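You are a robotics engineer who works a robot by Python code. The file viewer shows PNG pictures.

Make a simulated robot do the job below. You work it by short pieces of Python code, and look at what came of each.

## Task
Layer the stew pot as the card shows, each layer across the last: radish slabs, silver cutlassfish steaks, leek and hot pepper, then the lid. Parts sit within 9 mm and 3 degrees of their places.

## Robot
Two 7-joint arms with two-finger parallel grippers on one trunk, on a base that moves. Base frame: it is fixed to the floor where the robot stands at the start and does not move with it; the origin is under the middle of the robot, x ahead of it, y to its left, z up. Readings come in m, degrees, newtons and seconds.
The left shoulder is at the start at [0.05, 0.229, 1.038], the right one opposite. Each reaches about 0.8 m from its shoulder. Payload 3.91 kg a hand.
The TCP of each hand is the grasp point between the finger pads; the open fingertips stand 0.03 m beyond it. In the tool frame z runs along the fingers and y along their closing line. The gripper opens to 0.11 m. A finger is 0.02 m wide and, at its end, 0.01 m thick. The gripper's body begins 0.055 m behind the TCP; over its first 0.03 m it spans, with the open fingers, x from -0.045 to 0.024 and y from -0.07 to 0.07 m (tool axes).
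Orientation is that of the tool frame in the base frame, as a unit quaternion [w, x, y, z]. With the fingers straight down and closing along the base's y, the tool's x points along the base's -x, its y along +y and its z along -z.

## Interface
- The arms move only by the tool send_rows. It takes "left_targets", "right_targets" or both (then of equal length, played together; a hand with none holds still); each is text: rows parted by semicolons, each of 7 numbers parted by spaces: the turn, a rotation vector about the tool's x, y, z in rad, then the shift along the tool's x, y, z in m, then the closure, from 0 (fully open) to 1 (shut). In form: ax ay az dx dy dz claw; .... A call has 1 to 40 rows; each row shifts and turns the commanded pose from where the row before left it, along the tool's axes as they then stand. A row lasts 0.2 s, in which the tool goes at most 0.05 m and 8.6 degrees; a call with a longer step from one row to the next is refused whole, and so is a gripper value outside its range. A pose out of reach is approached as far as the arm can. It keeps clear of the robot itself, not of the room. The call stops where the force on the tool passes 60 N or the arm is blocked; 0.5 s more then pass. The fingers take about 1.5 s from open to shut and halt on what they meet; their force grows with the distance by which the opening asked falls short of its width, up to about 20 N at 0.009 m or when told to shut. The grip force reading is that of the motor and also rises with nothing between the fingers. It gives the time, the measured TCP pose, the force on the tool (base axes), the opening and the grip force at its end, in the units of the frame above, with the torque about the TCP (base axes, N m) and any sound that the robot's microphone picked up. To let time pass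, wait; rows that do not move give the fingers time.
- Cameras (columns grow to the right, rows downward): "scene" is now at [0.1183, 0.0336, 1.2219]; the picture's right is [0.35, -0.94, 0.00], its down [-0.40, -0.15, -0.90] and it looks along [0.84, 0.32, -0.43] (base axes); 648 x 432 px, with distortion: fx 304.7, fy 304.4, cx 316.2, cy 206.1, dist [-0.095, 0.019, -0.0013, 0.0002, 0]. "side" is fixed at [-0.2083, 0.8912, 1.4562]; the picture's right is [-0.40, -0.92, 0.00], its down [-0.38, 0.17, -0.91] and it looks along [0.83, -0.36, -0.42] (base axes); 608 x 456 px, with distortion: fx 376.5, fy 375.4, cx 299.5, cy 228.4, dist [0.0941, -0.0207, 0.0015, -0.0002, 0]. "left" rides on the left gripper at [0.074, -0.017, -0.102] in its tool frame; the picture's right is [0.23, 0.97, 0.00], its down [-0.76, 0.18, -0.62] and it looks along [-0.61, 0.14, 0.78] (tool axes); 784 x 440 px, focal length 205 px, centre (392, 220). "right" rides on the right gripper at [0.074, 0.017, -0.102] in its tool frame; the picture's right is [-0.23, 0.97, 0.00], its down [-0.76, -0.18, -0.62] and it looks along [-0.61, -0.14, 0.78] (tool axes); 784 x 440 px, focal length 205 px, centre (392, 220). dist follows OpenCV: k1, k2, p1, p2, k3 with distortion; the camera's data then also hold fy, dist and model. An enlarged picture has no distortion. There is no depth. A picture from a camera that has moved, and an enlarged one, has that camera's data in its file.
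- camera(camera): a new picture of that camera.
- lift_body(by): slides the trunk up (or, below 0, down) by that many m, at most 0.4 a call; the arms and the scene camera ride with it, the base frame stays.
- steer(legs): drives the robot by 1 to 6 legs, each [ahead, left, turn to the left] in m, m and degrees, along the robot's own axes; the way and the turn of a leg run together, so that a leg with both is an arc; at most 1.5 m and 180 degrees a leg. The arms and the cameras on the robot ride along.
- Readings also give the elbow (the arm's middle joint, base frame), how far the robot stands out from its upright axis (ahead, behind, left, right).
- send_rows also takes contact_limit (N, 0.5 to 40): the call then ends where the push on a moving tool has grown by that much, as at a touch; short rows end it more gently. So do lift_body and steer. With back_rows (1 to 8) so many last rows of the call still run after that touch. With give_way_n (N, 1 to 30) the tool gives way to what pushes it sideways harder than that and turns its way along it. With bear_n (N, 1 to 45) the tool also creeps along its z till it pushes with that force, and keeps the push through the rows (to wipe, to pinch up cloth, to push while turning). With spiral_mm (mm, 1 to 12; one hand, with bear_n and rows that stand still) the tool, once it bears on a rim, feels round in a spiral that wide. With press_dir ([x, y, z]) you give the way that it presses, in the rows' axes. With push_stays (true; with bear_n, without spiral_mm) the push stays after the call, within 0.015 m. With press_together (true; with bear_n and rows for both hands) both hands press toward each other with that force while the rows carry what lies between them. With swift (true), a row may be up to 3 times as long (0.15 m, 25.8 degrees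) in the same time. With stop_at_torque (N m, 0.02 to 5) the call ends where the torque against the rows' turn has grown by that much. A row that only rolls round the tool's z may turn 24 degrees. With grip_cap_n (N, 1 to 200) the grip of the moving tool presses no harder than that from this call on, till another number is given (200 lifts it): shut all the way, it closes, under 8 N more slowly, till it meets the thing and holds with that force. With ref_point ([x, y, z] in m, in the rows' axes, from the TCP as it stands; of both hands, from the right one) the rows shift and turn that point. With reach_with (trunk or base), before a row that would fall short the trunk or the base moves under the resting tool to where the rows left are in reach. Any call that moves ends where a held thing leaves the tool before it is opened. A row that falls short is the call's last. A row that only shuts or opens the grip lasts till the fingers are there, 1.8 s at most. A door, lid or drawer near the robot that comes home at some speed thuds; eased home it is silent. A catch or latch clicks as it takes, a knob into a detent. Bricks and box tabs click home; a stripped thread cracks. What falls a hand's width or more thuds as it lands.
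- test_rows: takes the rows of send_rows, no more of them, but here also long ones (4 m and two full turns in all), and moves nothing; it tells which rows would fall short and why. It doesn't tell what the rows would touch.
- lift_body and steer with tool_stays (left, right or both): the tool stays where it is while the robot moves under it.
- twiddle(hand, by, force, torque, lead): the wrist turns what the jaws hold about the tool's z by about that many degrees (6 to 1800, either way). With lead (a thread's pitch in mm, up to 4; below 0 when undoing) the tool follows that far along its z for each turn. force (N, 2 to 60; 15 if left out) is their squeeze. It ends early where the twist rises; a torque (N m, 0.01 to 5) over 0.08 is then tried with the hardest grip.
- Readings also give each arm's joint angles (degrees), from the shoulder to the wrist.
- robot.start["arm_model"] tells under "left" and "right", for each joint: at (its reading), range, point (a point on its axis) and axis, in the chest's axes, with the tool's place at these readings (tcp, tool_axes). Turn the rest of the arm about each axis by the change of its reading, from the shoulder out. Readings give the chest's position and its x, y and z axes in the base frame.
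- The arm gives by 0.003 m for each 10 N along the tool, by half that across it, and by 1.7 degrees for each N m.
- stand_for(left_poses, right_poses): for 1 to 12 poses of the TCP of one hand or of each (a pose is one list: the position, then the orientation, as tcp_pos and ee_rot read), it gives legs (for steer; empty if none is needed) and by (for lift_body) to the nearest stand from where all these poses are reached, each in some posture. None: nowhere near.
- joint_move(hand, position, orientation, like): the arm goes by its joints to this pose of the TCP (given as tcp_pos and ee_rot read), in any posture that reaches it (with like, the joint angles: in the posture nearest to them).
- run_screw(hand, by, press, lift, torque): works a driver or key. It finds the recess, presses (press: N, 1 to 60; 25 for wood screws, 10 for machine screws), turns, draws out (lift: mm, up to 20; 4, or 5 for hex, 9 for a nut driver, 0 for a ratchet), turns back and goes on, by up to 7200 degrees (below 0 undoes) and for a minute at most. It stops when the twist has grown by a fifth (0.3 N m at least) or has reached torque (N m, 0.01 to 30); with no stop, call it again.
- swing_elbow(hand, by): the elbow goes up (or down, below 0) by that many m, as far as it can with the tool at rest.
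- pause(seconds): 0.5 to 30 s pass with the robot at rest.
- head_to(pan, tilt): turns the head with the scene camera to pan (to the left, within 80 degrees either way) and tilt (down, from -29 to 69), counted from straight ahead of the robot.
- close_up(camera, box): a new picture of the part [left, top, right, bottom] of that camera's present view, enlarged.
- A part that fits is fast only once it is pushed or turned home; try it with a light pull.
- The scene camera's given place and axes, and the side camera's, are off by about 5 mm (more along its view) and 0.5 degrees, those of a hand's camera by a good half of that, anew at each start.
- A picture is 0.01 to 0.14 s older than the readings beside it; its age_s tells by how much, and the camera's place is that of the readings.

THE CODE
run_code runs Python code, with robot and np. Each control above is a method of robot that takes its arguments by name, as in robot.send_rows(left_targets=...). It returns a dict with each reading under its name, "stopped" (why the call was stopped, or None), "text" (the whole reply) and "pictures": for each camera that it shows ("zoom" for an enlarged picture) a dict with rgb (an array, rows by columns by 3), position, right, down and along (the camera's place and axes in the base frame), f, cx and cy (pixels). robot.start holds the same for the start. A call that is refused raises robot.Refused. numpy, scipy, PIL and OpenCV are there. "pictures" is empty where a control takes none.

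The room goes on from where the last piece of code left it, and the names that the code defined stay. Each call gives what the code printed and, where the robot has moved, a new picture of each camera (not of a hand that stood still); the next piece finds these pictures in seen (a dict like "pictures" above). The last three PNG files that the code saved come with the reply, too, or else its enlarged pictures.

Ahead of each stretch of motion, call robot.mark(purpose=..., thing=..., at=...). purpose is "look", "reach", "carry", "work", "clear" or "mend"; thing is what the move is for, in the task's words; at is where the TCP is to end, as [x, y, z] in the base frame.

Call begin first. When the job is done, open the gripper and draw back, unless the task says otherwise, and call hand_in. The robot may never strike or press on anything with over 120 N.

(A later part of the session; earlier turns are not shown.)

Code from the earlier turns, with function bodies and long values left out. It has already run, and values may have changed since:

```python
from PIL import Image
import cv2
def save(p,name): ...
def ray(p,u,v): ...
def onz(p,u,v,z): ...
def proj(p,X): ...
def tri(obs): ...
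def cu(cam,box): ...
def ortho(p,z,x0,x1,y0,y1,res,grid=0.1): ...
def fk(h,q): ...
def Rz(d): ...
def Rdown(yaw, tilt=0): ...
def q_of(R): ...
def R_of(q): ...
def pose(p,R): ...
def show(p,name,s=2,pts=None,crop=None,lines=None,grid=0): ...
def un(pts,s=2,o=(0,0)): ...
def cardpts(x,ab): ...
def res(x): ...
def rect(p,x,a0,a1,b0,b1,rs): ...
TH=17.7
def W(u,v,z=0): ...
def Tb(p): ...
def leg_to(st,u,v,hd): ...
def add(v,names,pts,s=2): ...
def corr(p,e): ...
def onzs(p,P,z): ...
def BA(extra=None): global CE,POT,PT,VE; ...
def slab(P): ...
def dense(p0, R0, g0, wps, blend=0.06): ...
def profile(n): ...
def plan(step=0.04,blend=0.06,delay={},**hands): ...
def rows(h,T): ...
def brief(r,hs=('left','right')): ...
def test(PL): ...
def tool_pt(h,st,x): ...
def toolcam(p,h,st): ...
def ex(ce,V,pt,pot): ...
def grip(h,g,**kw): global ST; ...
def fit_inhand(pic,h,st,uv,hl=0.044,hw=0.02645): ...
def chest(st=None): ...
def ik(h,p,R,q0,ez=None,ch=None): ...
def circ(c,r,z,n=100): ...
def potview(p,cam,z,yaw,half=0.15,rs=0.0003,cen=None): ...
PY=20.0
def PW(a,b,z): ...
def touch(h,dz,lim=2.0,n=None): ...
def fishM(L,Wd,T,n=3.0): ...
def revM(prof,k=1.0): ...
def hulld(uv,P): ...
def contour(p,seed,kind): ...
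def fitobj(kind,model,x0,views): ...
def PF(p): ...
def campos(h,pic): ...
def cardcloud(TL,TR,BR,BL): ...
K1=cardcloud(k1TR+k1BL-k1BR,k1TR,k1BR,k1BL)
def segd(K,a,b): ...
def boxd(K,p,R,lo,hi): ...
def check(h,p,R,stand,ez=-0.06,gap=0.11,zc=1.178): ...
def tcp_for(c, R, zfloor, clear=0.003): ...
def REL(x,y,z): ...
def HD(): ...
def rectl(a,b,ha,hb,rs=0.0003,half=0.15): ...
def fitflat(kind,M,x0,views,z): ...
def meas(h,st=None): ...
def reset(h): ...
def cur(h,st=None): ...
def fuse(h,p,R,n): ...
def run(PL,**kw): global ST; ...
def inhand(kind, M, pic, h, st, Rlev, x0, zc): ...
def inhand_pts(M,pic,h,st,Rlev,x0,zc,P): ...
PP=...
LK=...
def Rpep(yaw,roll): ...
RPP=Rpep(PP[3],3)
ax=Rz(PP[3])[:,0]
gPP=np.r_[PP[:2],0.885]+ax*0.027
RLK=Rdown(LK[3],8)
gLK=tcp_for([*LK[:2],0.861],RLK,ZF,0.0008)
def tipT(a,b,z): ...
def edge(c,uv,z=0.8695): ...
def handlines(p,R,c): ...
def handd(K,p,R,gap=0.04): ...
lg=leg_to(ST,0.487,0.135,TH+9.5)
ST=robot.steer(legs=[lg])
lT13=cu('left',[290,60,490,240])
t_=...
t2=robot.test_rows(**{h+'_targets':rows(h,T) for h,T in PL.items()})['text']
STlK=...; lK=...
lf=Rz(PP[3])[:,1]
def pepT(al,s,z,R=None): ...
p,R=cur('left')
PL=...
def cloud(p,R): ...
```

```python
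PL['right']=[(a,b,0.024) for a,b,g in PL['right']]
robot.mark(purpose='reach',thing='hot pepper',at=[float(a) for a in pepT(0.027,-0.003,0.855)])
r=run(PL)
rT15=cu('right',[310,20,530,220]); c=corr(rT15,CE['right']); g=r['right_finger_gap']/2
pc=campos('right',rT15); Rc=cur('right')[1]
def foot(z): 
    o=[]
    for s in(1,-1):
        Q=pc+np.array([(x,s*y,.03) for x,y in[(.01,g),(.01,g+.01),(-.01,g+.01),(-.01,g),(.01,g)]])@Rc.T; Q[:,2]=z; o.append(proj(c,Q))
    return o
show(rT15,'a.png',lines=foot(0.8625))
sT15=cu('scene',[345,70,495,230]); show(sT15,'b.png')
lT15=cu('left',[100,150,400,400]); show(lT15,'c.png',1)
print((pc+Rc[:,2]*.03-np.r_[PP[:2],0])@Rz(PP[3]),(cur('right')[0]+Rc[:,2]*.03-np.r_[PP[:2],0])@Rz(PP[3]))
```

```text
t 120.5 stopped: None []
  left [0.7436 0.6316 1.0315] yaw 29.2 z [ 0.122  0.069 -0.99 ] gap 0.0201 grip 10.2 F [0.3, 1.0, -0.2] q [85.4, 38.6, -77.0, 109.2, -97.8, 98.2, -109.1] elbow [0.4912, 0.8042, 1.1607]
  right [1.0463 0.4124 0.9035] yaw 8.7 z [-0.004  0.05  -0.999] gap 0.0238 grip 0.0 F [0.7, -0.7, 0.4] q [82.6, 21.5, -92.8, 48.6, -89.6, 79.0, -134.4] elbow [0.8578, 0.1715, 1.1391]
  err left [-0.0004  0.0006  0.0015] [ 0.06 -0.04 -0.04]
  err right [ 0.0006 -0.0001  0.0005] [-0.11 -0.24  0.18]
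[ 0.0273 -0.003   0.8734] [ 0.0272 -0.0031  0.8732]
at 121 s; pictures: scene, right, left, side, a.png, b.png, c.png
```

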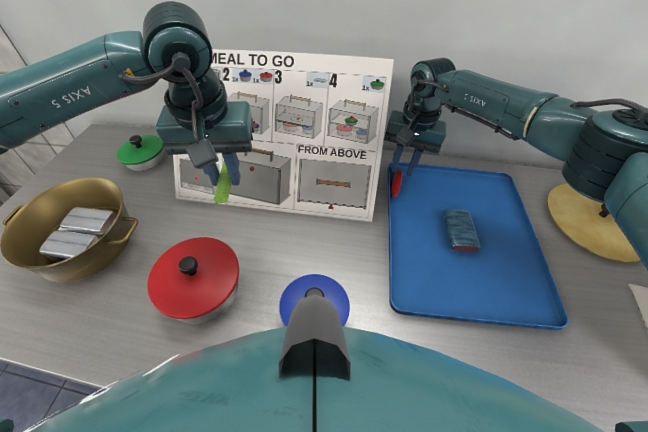

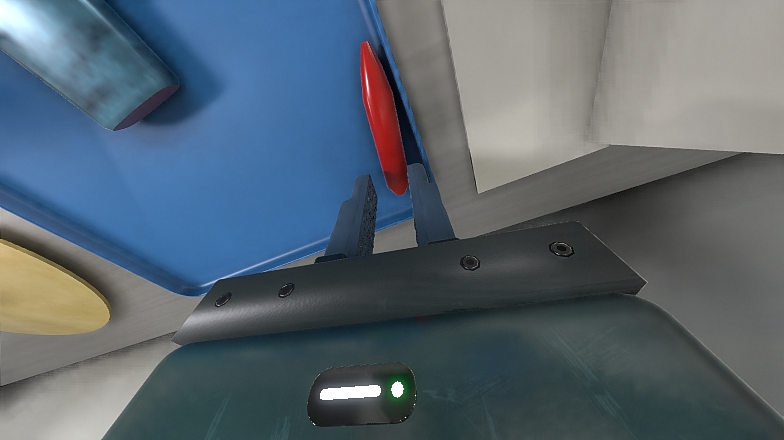

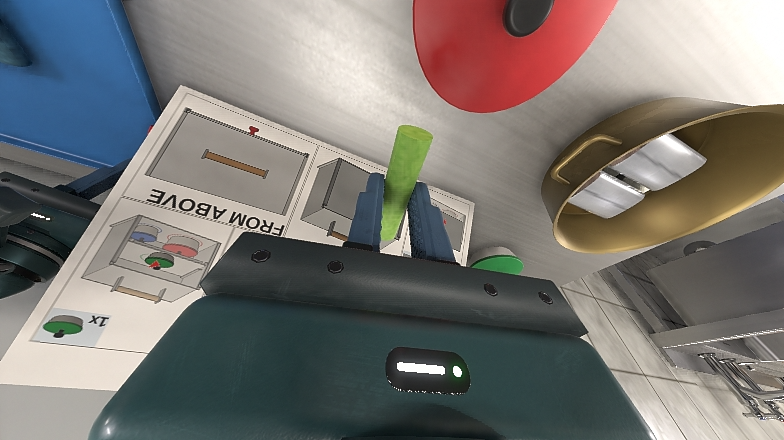

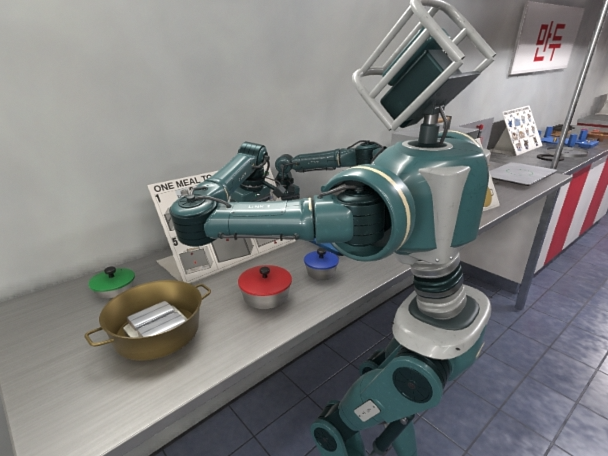

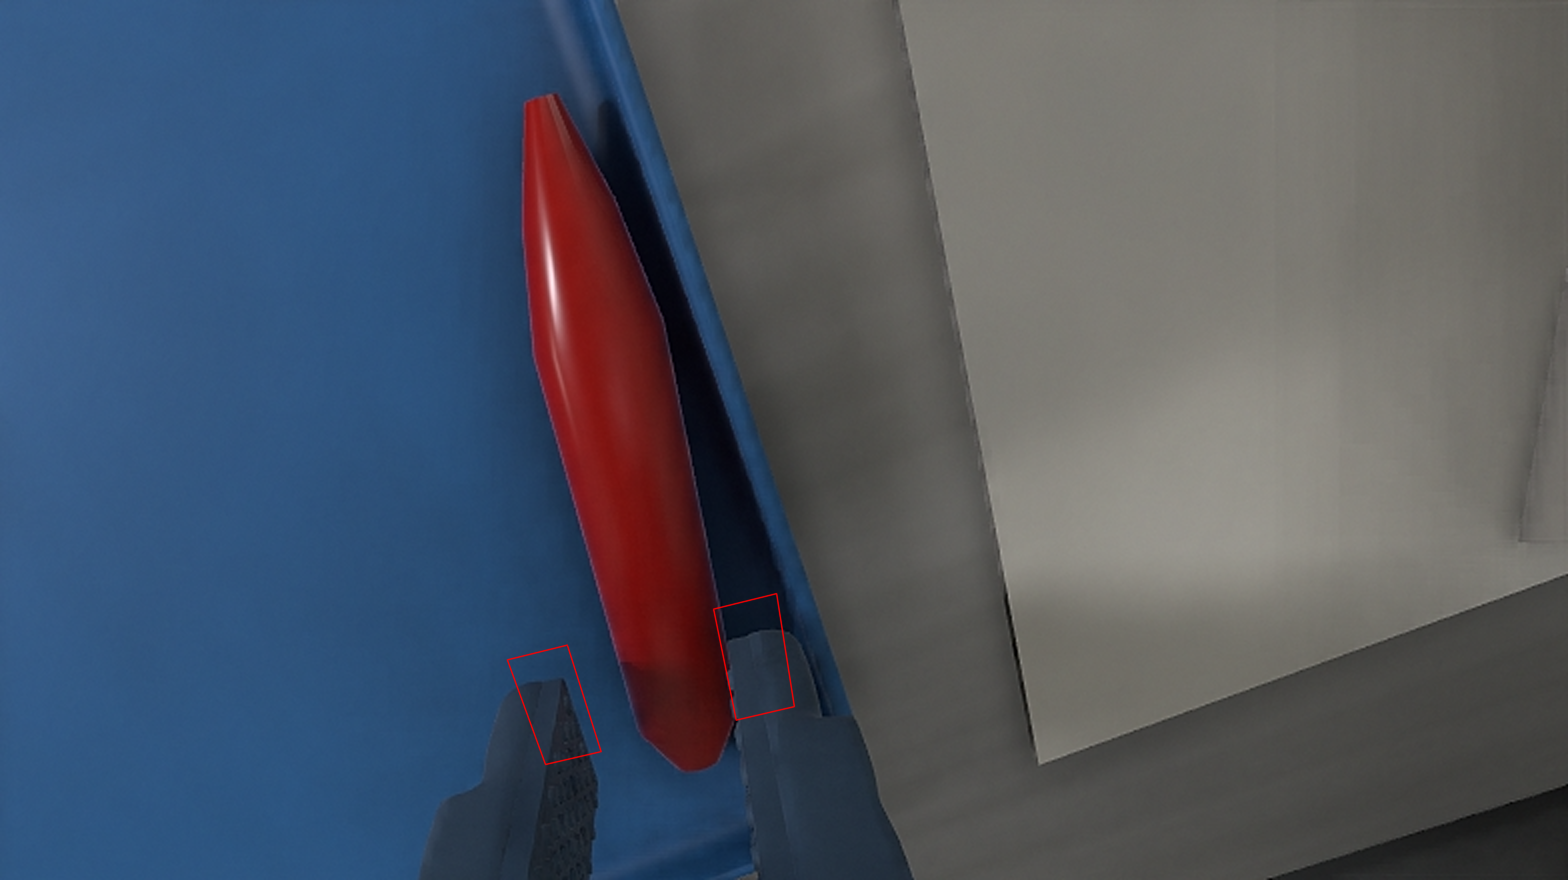

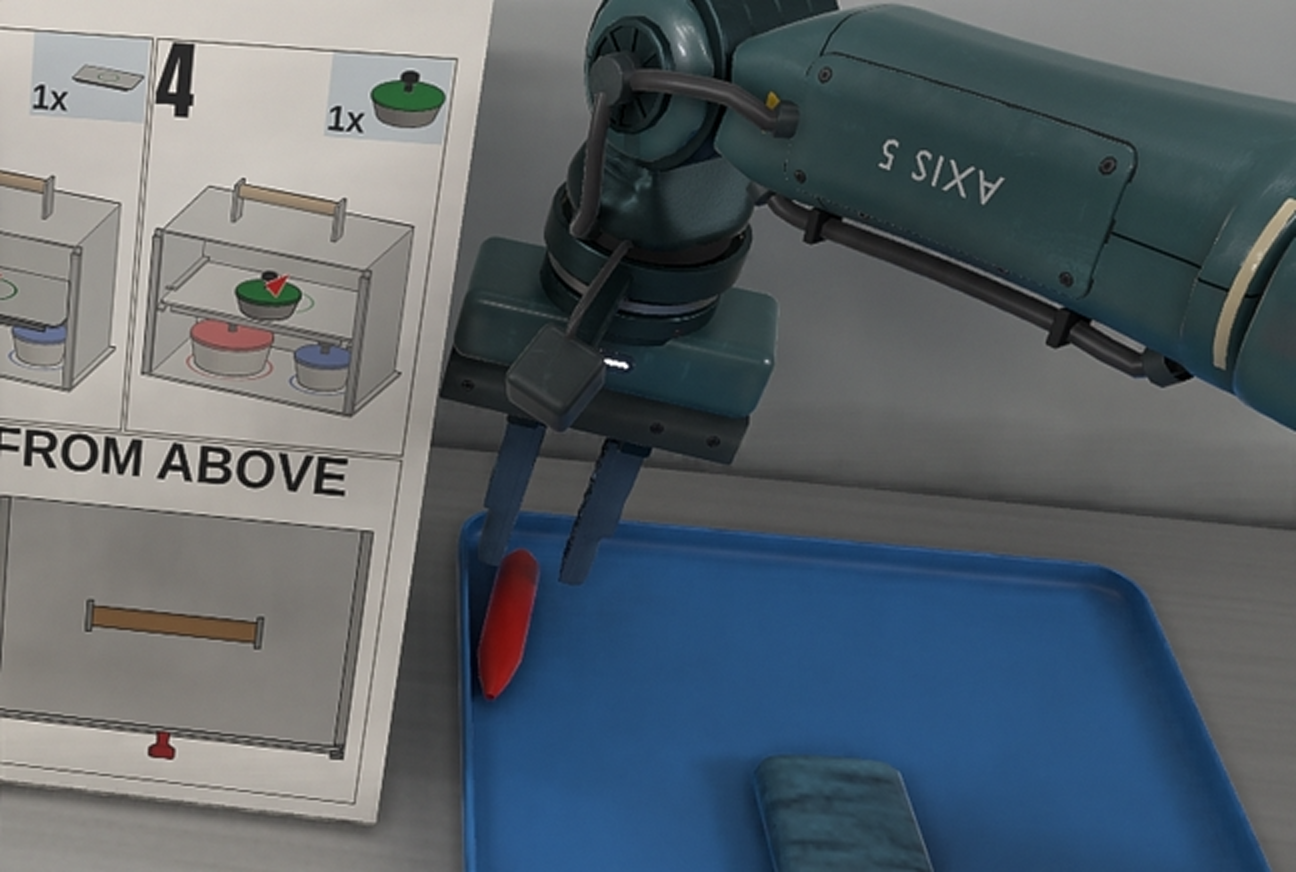

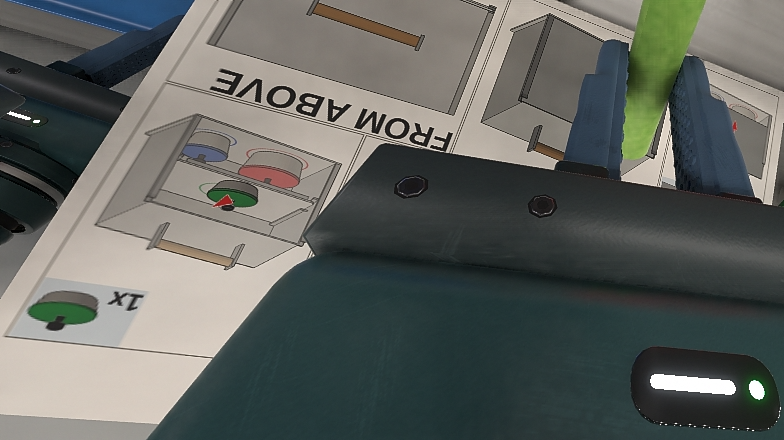

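```python
T=[(pepT(0.0275,-0.0024,z),RPP,0.024) for z in(0.870,0.8665,0.863,0.860,0.8578,0.856,0.8548)]
r=run({'right':T},contact_limit=3.5)
print((cur('right')[0]+Rc[:,2]*.03-np.r_[PP[:2],0])@Rz(PP[3]))
if cur('right')[0][2]<0.8865:
    p,R=cur('right')
    r=grip('right',0,grip_cap_n=11)
rK=cu('right',[310,20,530,230]); STrK=ST; CrK=cur('right'); show(rK,'a.png')
```

```text
t 122.2 stopped: None []
  right [1.0459 0.4124 0.885 ] yaw 8.7 z [-0.004  0.05  -0.999] gap 0.0238 grip 0.1 F [0.4, -0.1, -0.4] q [80.9, 20.6, -93.1, 46.9, -90.0, 77.4, -135.1] elbow [0.8581, 0.1768, 1.1297]
  err right [-0.0002 -0.0007  0.0002] [-0.11 -0.24  0.18]
[ 0.0275 -0.0026  0.8549]
t 123.1 stopped: None []
  right [1.0465 0.4126 0.8862] yaw 8.7 z [-0.006  0.056 -0.998] gap 0.0175 grip 9.9 F [0.3, -0.1, 1.8] q [80.9, 20.6, -93.0, 46.9, -89.8, 77.3, -135.2] elbow [0.8599, 0.1766, 1.1307]
at 123 s; pictures: scene, right, side, a.png
```

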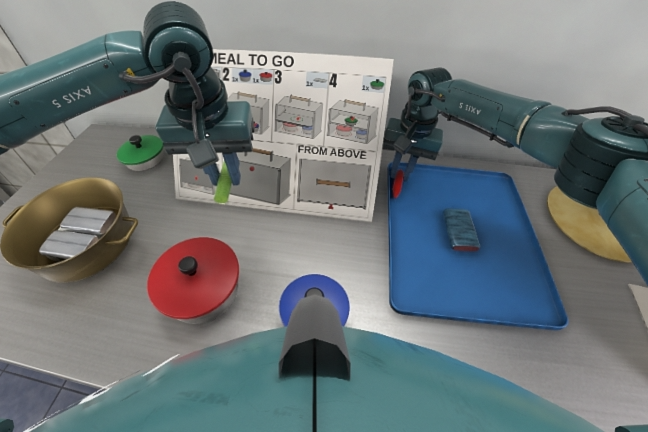

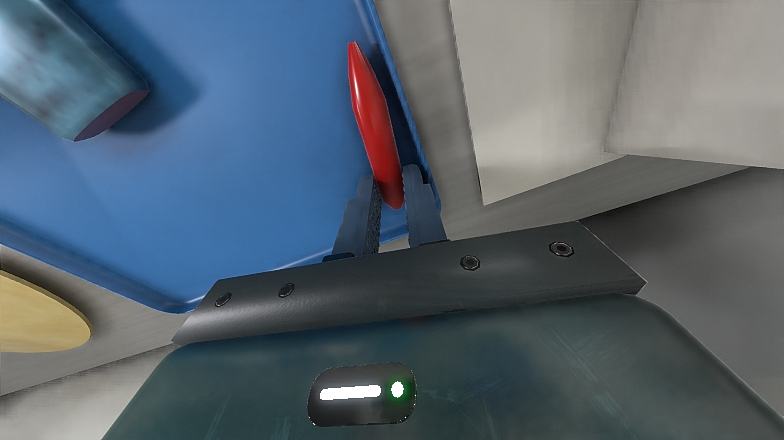

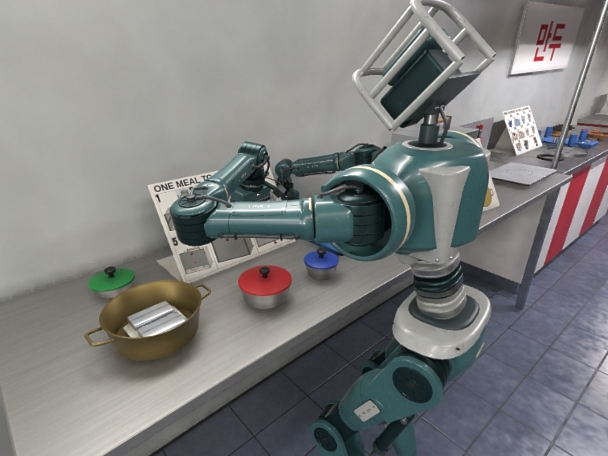

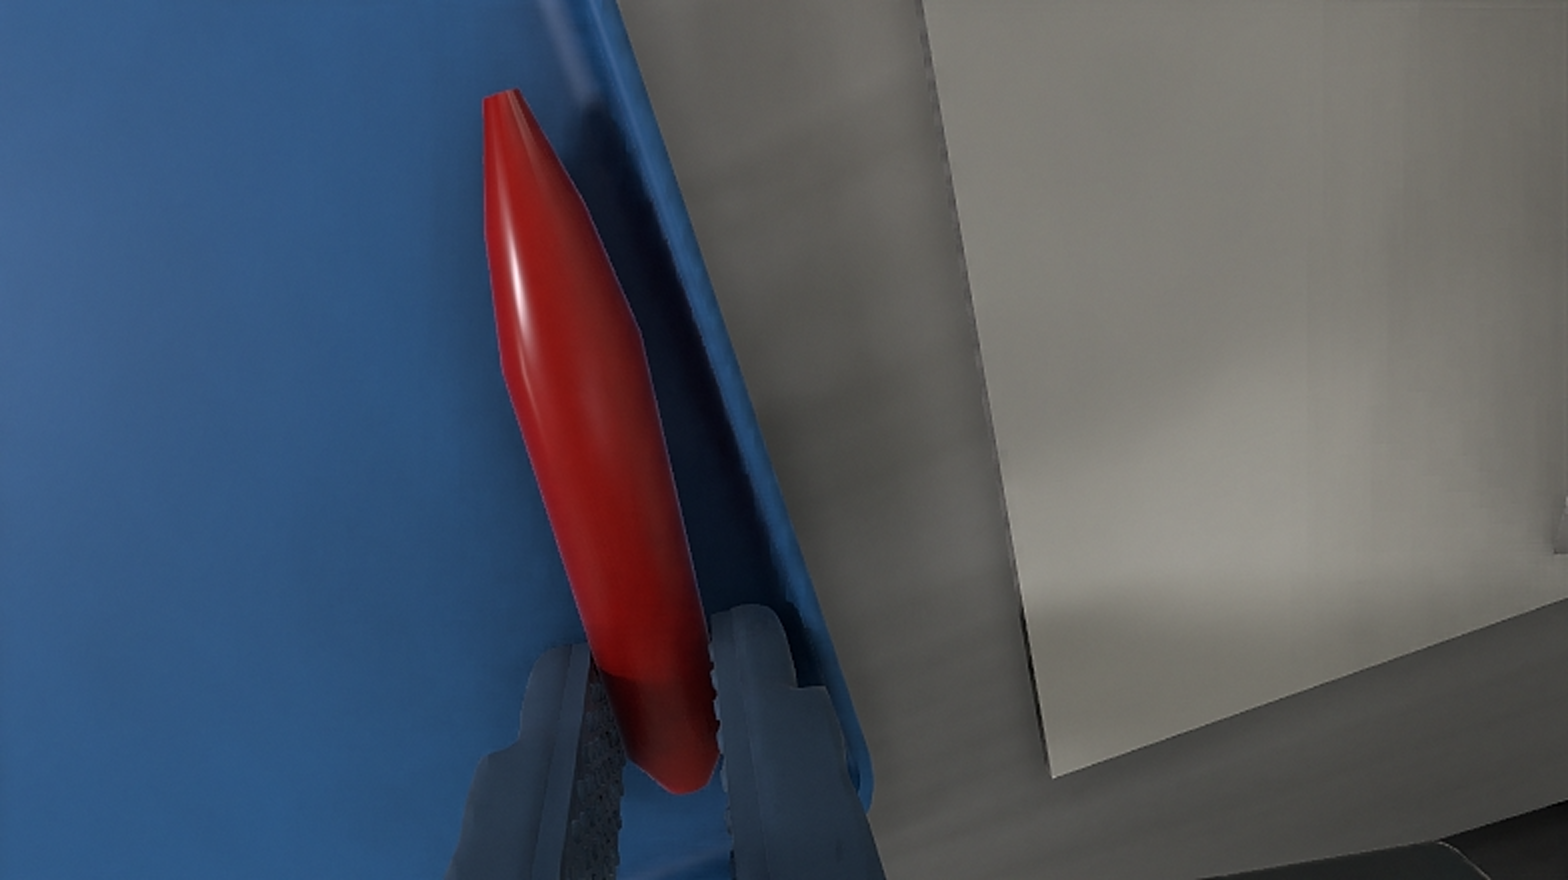

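```python
p,R=cur('right')
robot.mark(purpose='carry',thing='hot pepper',at=[float(a) for a in PW(-0.0275,-0.0205,0.922)])
PL=plan(step=0.04,blend=0.04,right=[(p-lf*0.006+[0,0,0.012],None,None),(p-lf*0.06+[0,0,0.04],None,None),(REL(0.43,-0.14,1.03),Rpep(HD()-115,3),None)])
print([round(float(handd(K1,a,b)),3) for a,b,g in PL['right']])
t_=robot.test_rows(right_targets=rows('right',PL['right']))['text'];print(t_)
if 'every row' in t_ and min(handd(K1,a,b) for a,b,g in PL['right'])>0.01:
    r=run(PL)
    rK2=cu('right',[310,20,530,230]); lK2=cu('left',[290,90,510,260])
    Image.fromarray(np.vstack([np.hstack([rK['rgb'][:,150:550],rK2['rgb'][:,150:550]]),np.hstack([lK['rgb'][:,200:600],lK2['rgb'][:,200:600]])])).save('a.png')
```

```text
[0.018, 0.037, 0.057, 0.06, 0.052, 0.046, 0.04, 0.037, 0.037, 0.04, 0.045, 0.044, 0.047, 0.053, 0.062, 0.072, 0.084, 0.091, 0.094]
every row is in reach
t 127.3 stopped: None []
  right [0.8544 0.3762 1.03  ] yaw -88.2 z [ 0.049  0.002 -0.999] gap 0.0174 grip 10.1 F [-0.1, -0.5, 0.6] q [98.9, 39.2, -92.7, 108.8, -85.3, 90.8, 4.7] elbow [0.8599, 0.0745, 1.2117]
  err right [0.0007 0.0002 0.    ] [ 0.03  0.16 -0.12]
at 127 s; pictures: scene, right, side, a.png
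```

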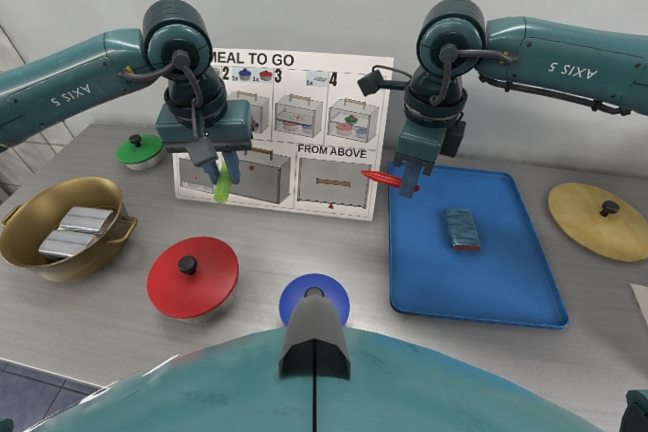

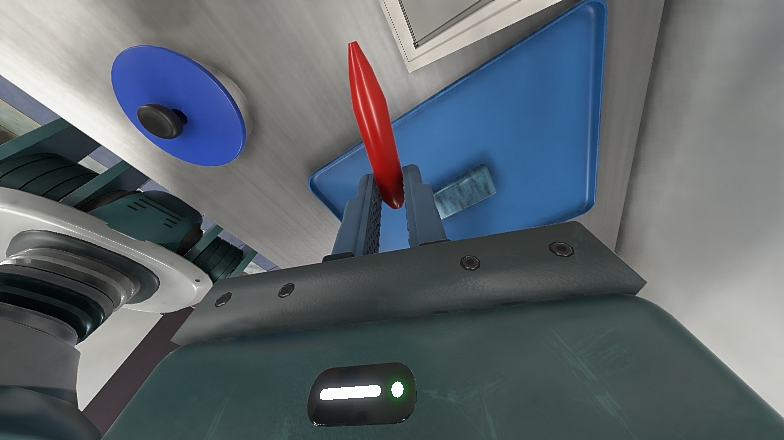

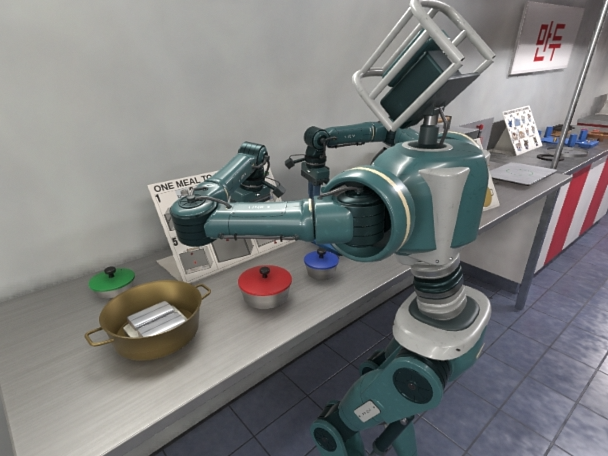

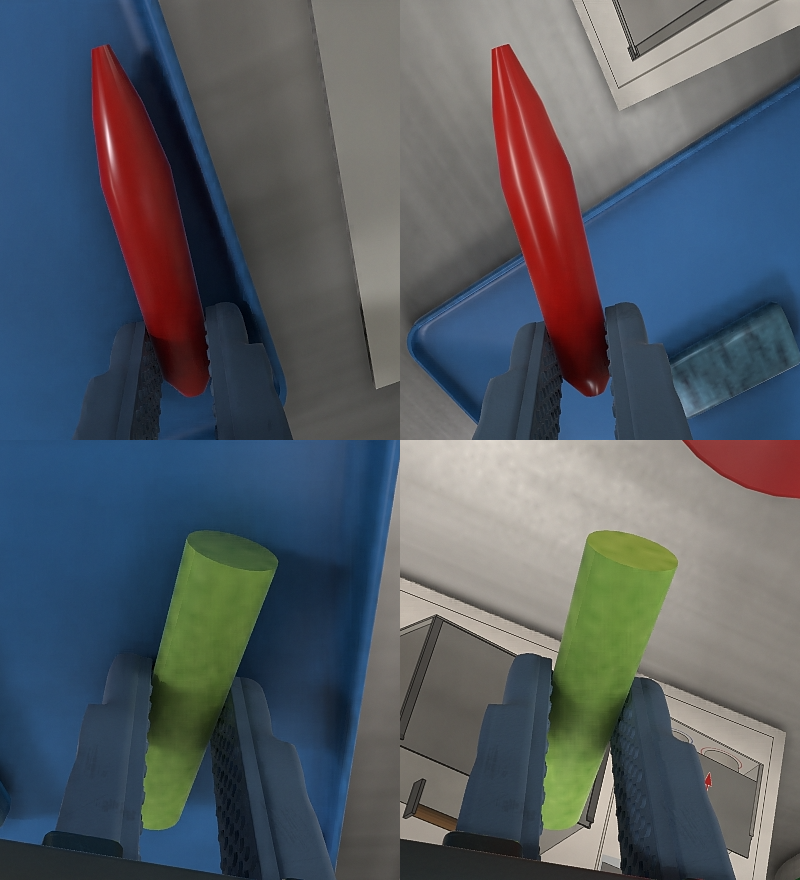

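```python
a=PP[4:]; PM=revM([(a[0]/2,a[4]),(a[0]/2-a[2],a[1]),(-a[0]/2+a[3],a[1]),(-a[0]/2+a[3]/2,a[7]),(-a[0]/2,a[5])],a[6]); LM=revM([(.045,.0104),(-.045,.0104)],.785)
HK=inhand('leek',LM,lK,'left',STlK,Rdown(0,8),[.0035,0,0],-.025)
HP=inhand('pep',PM,rK,'right',STrK,Rpep(0,3),[-.0275,0.0013,0],-.025)
robot.mark(purpose='carry',thing='leek and hot pepper',at=[float(a) for a in PW(-0.0035,0.022,0.922)])
lg=leg_to(ST,0.387,0.577,TH);print(lg)
ST=robot.steer(legs=[lg]);brief(ST);print(Tb(ST['chest position']),HD()-TH); reset('left');reset('right')
sP=cu('scene',[170,170,340,283])
im=potview(sP,'scene',0.9095,PY)[350:651].copy()
for y in (50,150,250): cv2.line(im,(0,y),(1000,y),(255,0,0),1)
for x in (40,500,960): cv2.line(im,(x,0),(x,300),(255,0,0),1)
Image.fromarray(im).save('c.png')
```

```text
leek in hand [ 0.0046  0.0012  0.0862 -0.0271] rms 3.04 205
pep in hand [-0.0287  0.0008  0.1459 -0.026 ] rms 1.43 243
[-0.0599, 0.4171, -9.2]
t 131.5 stopped: None []
  left [0.5707 0.9369 1.0307] yaw 20.2 z [ 0.133  0.05  -0.99 ] gap 0.0201 grip 9.5 F [-0.2, -1.0, 0.2] q [85.7, 38.6, -76.8, 109.2, -97.6, 98.5, -109.1] elbow [0.3475, 1.1477, 1.161]
  right [0.6426 0.6694 1.0296] yaw -96.9 z [ 0.051 -0.006 -0.999] gap 0.0174 grip 9.4 F [0.5, 0.0, 0.3] q [98.9, 39.3, -92.7, 108.8, -85.4, 90.8, 4.6] elbow [0.602, 0.369, 1.2134]
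[0.3808 0.576  1.176 ] 0.40000000000000213
at 132 s; pictures: scene, right, left, side, c.png
```

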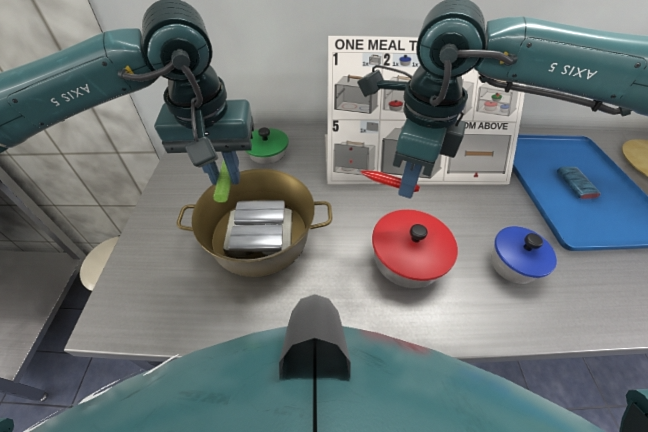

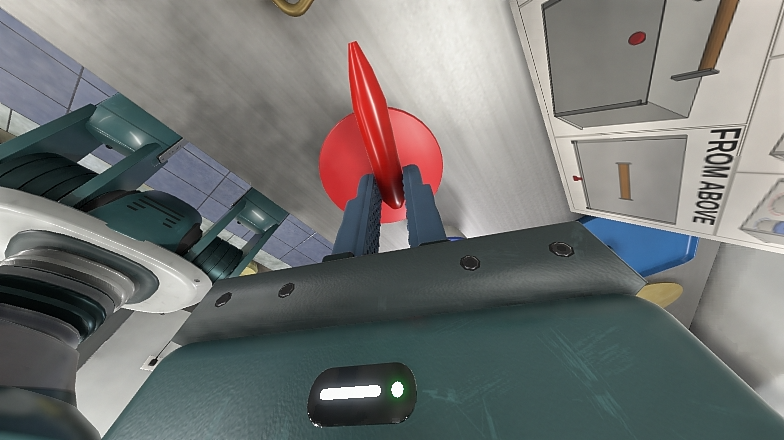

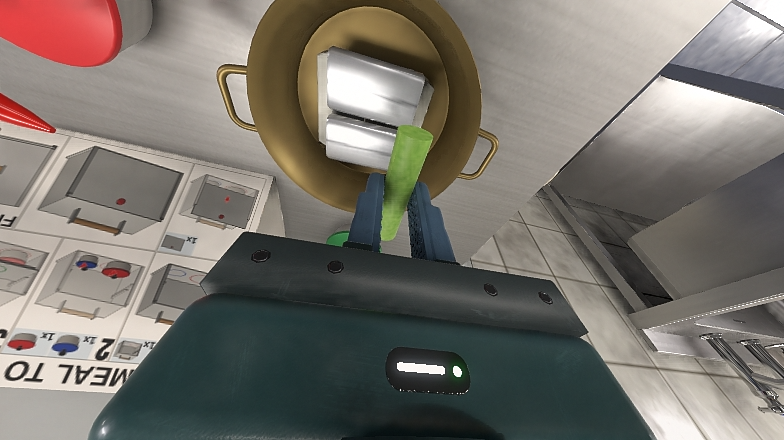

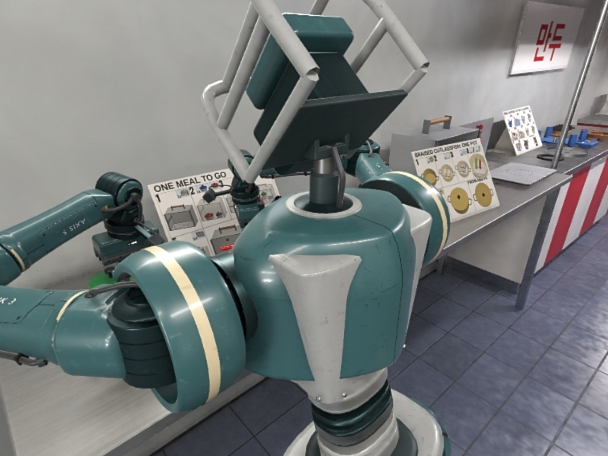

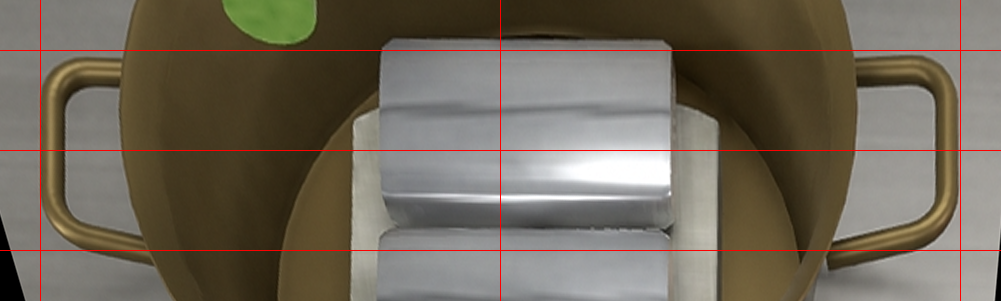

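```python
robot.mark(purpose='carry',thing='leek',at=[float(a) for a in PW(-0.004,0.0212,0.922)])
RK=Rdown(PY,8)
r=run(plan(step=0.026,left=[(PW(-0.004,0.0212,0.98),RK,None),(PW(-0.004,0.0212,0.9265),None,None)]))
if r['stopped'] is None and r['left_contact_force'][2]<2:
    p,R=cur('left'); t=PW(-0.004,0.0212,0)
    r=run({'left':[(np.r_[t[:2],p[2]-0.001*(i+1)],RK,0) for i in range(9)]},contact_limit=2.5)
print(PF(cur('left')[0]))
lP=cu('left',[260,40,540,260]); show(lP,'a.png')
rP=cu('right',[100,0,400,168])
```

```text
t 133.3 stopped: None []
  left [0.579  0.9289 0.9271] yaw 20.2 z [ 0.133  0.05  -0.99 ] gap 0.0201 grip 9.7 F [0.8, 1.2, -0.3] q [75.8, 37.1, -83.8, 106.8, -109.2, 88.4, -109.0] elbow [0.3491, 1.1411, 1.1137]
  err left [-0.0007 -0.0003  0.0006] [ 0.11 -0.13  0.21]
t 135.4 stopped: stopped in row 8 (left hand): the force on the tool changed by as much as was asked; the commanded pose now lies on the row's line, as far along as the tool got []
  left [0.5817 0.9283 0.9209] yaw 20.2 z [ 0.133  0.05  -0.99 ] gap 0.0201 grip 9.9 F [0.6, -0.8, 0.4] q [75.3, 36.8, -84.1, 106.2, -109.9, 87.8, -109.2] elbow [0.35, 1.1357, 1.1106]
  err left [ 0.002  -0.0009  0.0031] [ 0.11 -0.13  0.21]
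[[-0.0024  0.0197  0.9209]]
at 135 s; pictures: scene, left, side, a.png
```

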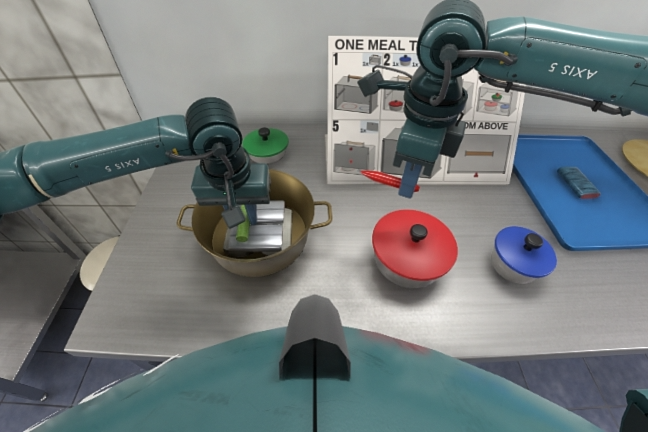

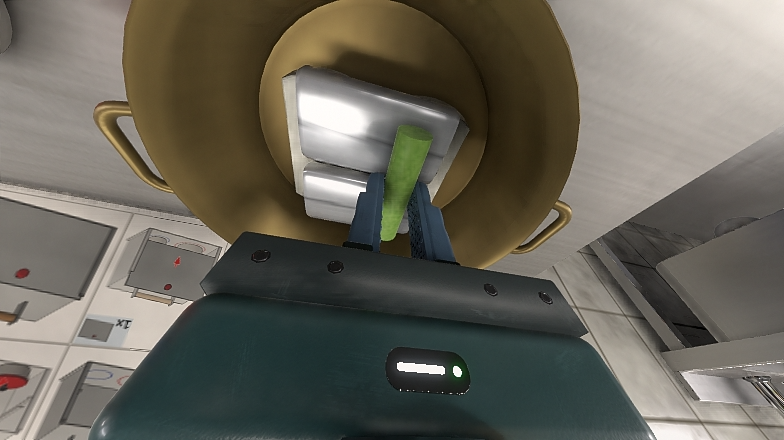

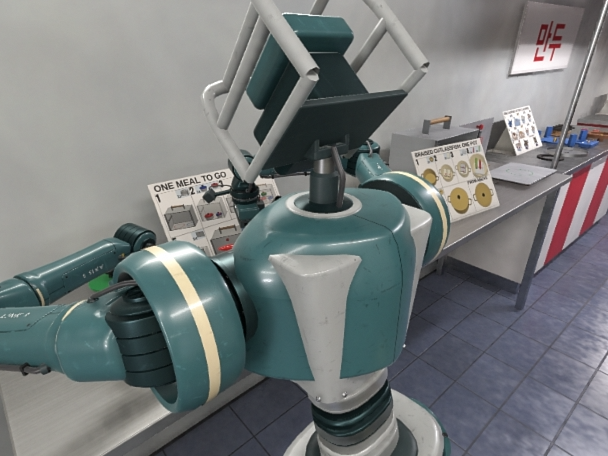

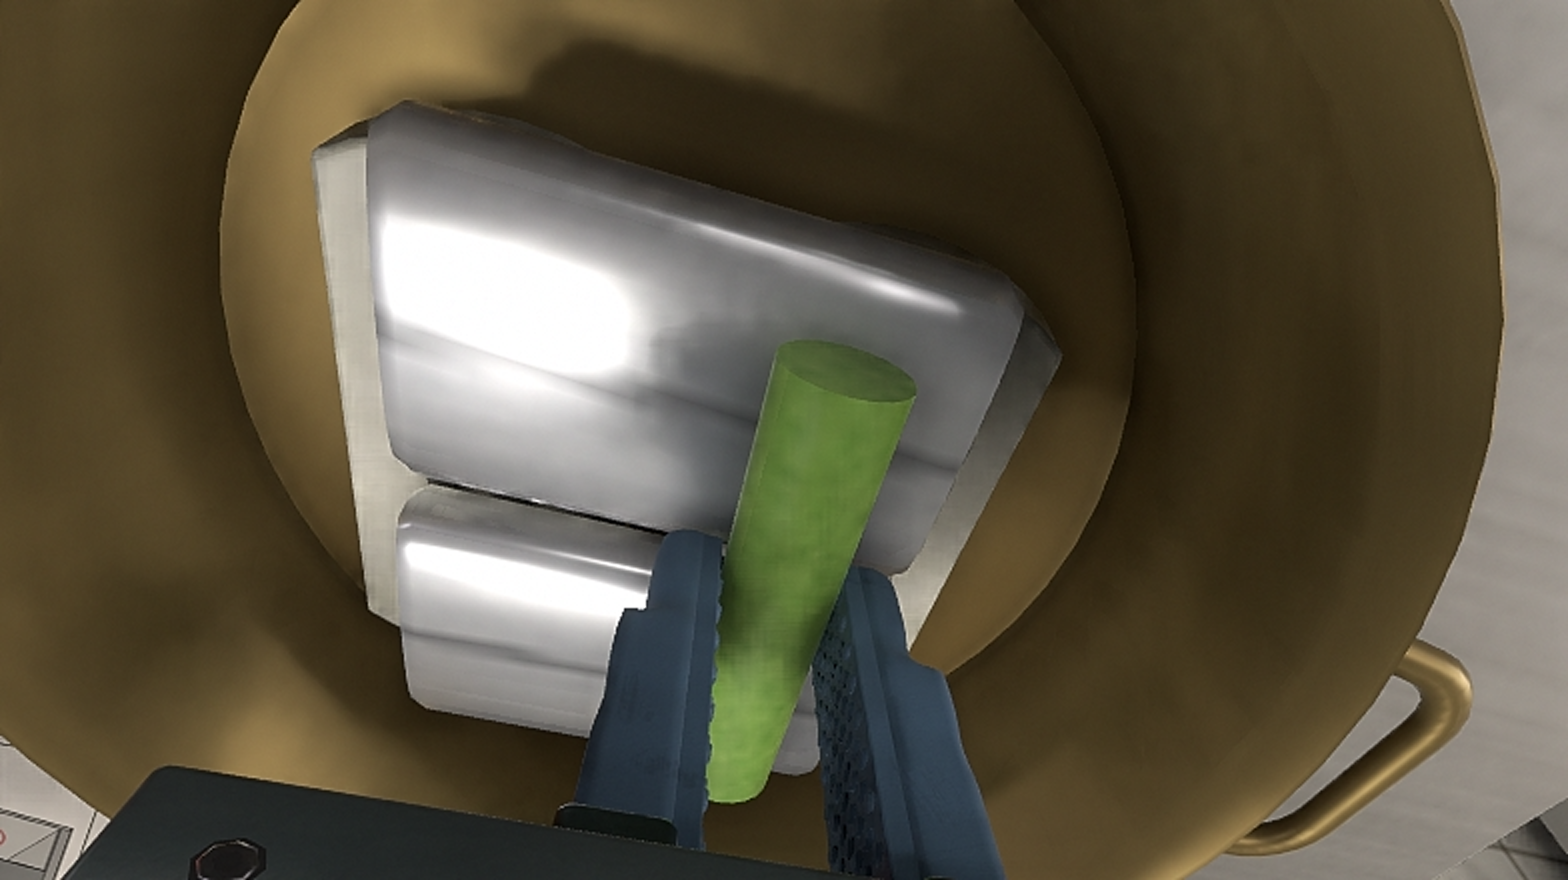

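```python
robot.mark(purpose='clear',thing='leek',at=[float(a) for a in REL(0.40,0.32,1.04)])
p,R=cur('left')
r=run({'left':[(p+[0,0,.0006],R,0),(p+[0,0,.0006],R,0.031)]})
if r['left_finger_gap']>0.027:
    p,R=cur('left'); RQ=Rpep(PY-180-0.1,3); tQ=PW(-0.028,-0.021,0)
    PL=plan(step=0.035,blend=0.04,delay={'right':1},left=[([*p[:2],1.005],None,None),(REL(0.40,0.32,1.04),Rdown(HD()),0.056)],right=[(tQ+[0,0,1.005],RQ,None),(tQ+[0,0,0.927],None,None)])
    d=[round(float(handd(cloud(*a[:2]),*b[:2])),3) for a,b in zip(PL['left'],PL['right'])];print(d)
    t_=robot.test_rows(**{h+'_targets':rows(h,T) for h,T in PL.items()})['text'];print(t_)
    if 'every row' in t_ and min(d)>0.03:
        robot.mark(purpose='carry',thing='hot pepper',at=[float(a) for a in tQ+[0,0,0.9215]])
        r=run(PL)
        rP=cu('right',[180,0,500,240]); show(rP,'a.png'); print(PF(cur('right')[0]),PF(campos('right',rP)))
        im=potview(rP,'right',0.8955,PY,half=0.075,rs=0.00025).copy(); cv2.polylines(im,[rectl(0,.022,.045,.0104,.00025,.075)],True,(255,255,0))
        im2=potview(rP,'right',0.901,PY,half=0.075,rs=0.00025).copy(); cv2.polylines(im2,[rectl(0,-.022,.045,.0087,.00025,.075)],True,(255,255,0))
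        Image.fromarray(np.hstack([im,im2])).save('b.png')
```

```text
t 136.2 stopped: None []
  left [0.5809 0.9289 0.9216] yaw 19.7 z [ 0.128  0.046 -0.991] gap 0.0311 grip 0.1 F [-0.2, 0.2, 1.0] q [75.4, 36.8, -84.1, 106.0, -109.5, 87.9, -109.7] elbow [0.3513, 1.1374, 1.1125]
  err left [-0.0008  0.0006  0.0001] [-0.14  0.33 -0.47]
[0.109, 0.105, 0.095, 0.076, 0.058, 0.051, 0.056, 0.066, 0.075, 0.075, 0.073, 0.073, 0.078, 0.088, 0.105, 0.115, 0.119]
every row is in reach
t 140.0 stopped: None []
  left [0.4678 1.094  1.041 ] yaw 17.9 z [-0.002  0.002 -1.   ] gap 0.0541 grip 0.0 F [-0.1, 0.5, -0.7] q [83.0, 69.1, -71.4, 114.0, -87.4, 102.1, -135.6] elbow [0.1965, 1.2072, 1.1683]
  right [0.5716 0.8786 0.9262] yaw -159.9 z [ 0.015 -0.048 -0.999] gap 0.0174 grip 9.5 F [0.2, 0.9, 0.0] q [88.8, -3.1, -99.7, 76.5, -89.3, 83.2, 77.9] elbow [0.5888, 0.5934, 1.1628]
  err left [-0.      0.0003  0.001 ] [ 0.1   0.13 -0.15]
  err right [-0.     -0.0027 -0.0008] [0.06 0.19 0.15]
[[-0.0285 -0.0223  0.9266]] [[-0.0283 -0.0219  0.9272]]
at 140 s; pictures: scene, right, left, side, a.png, b.png
```

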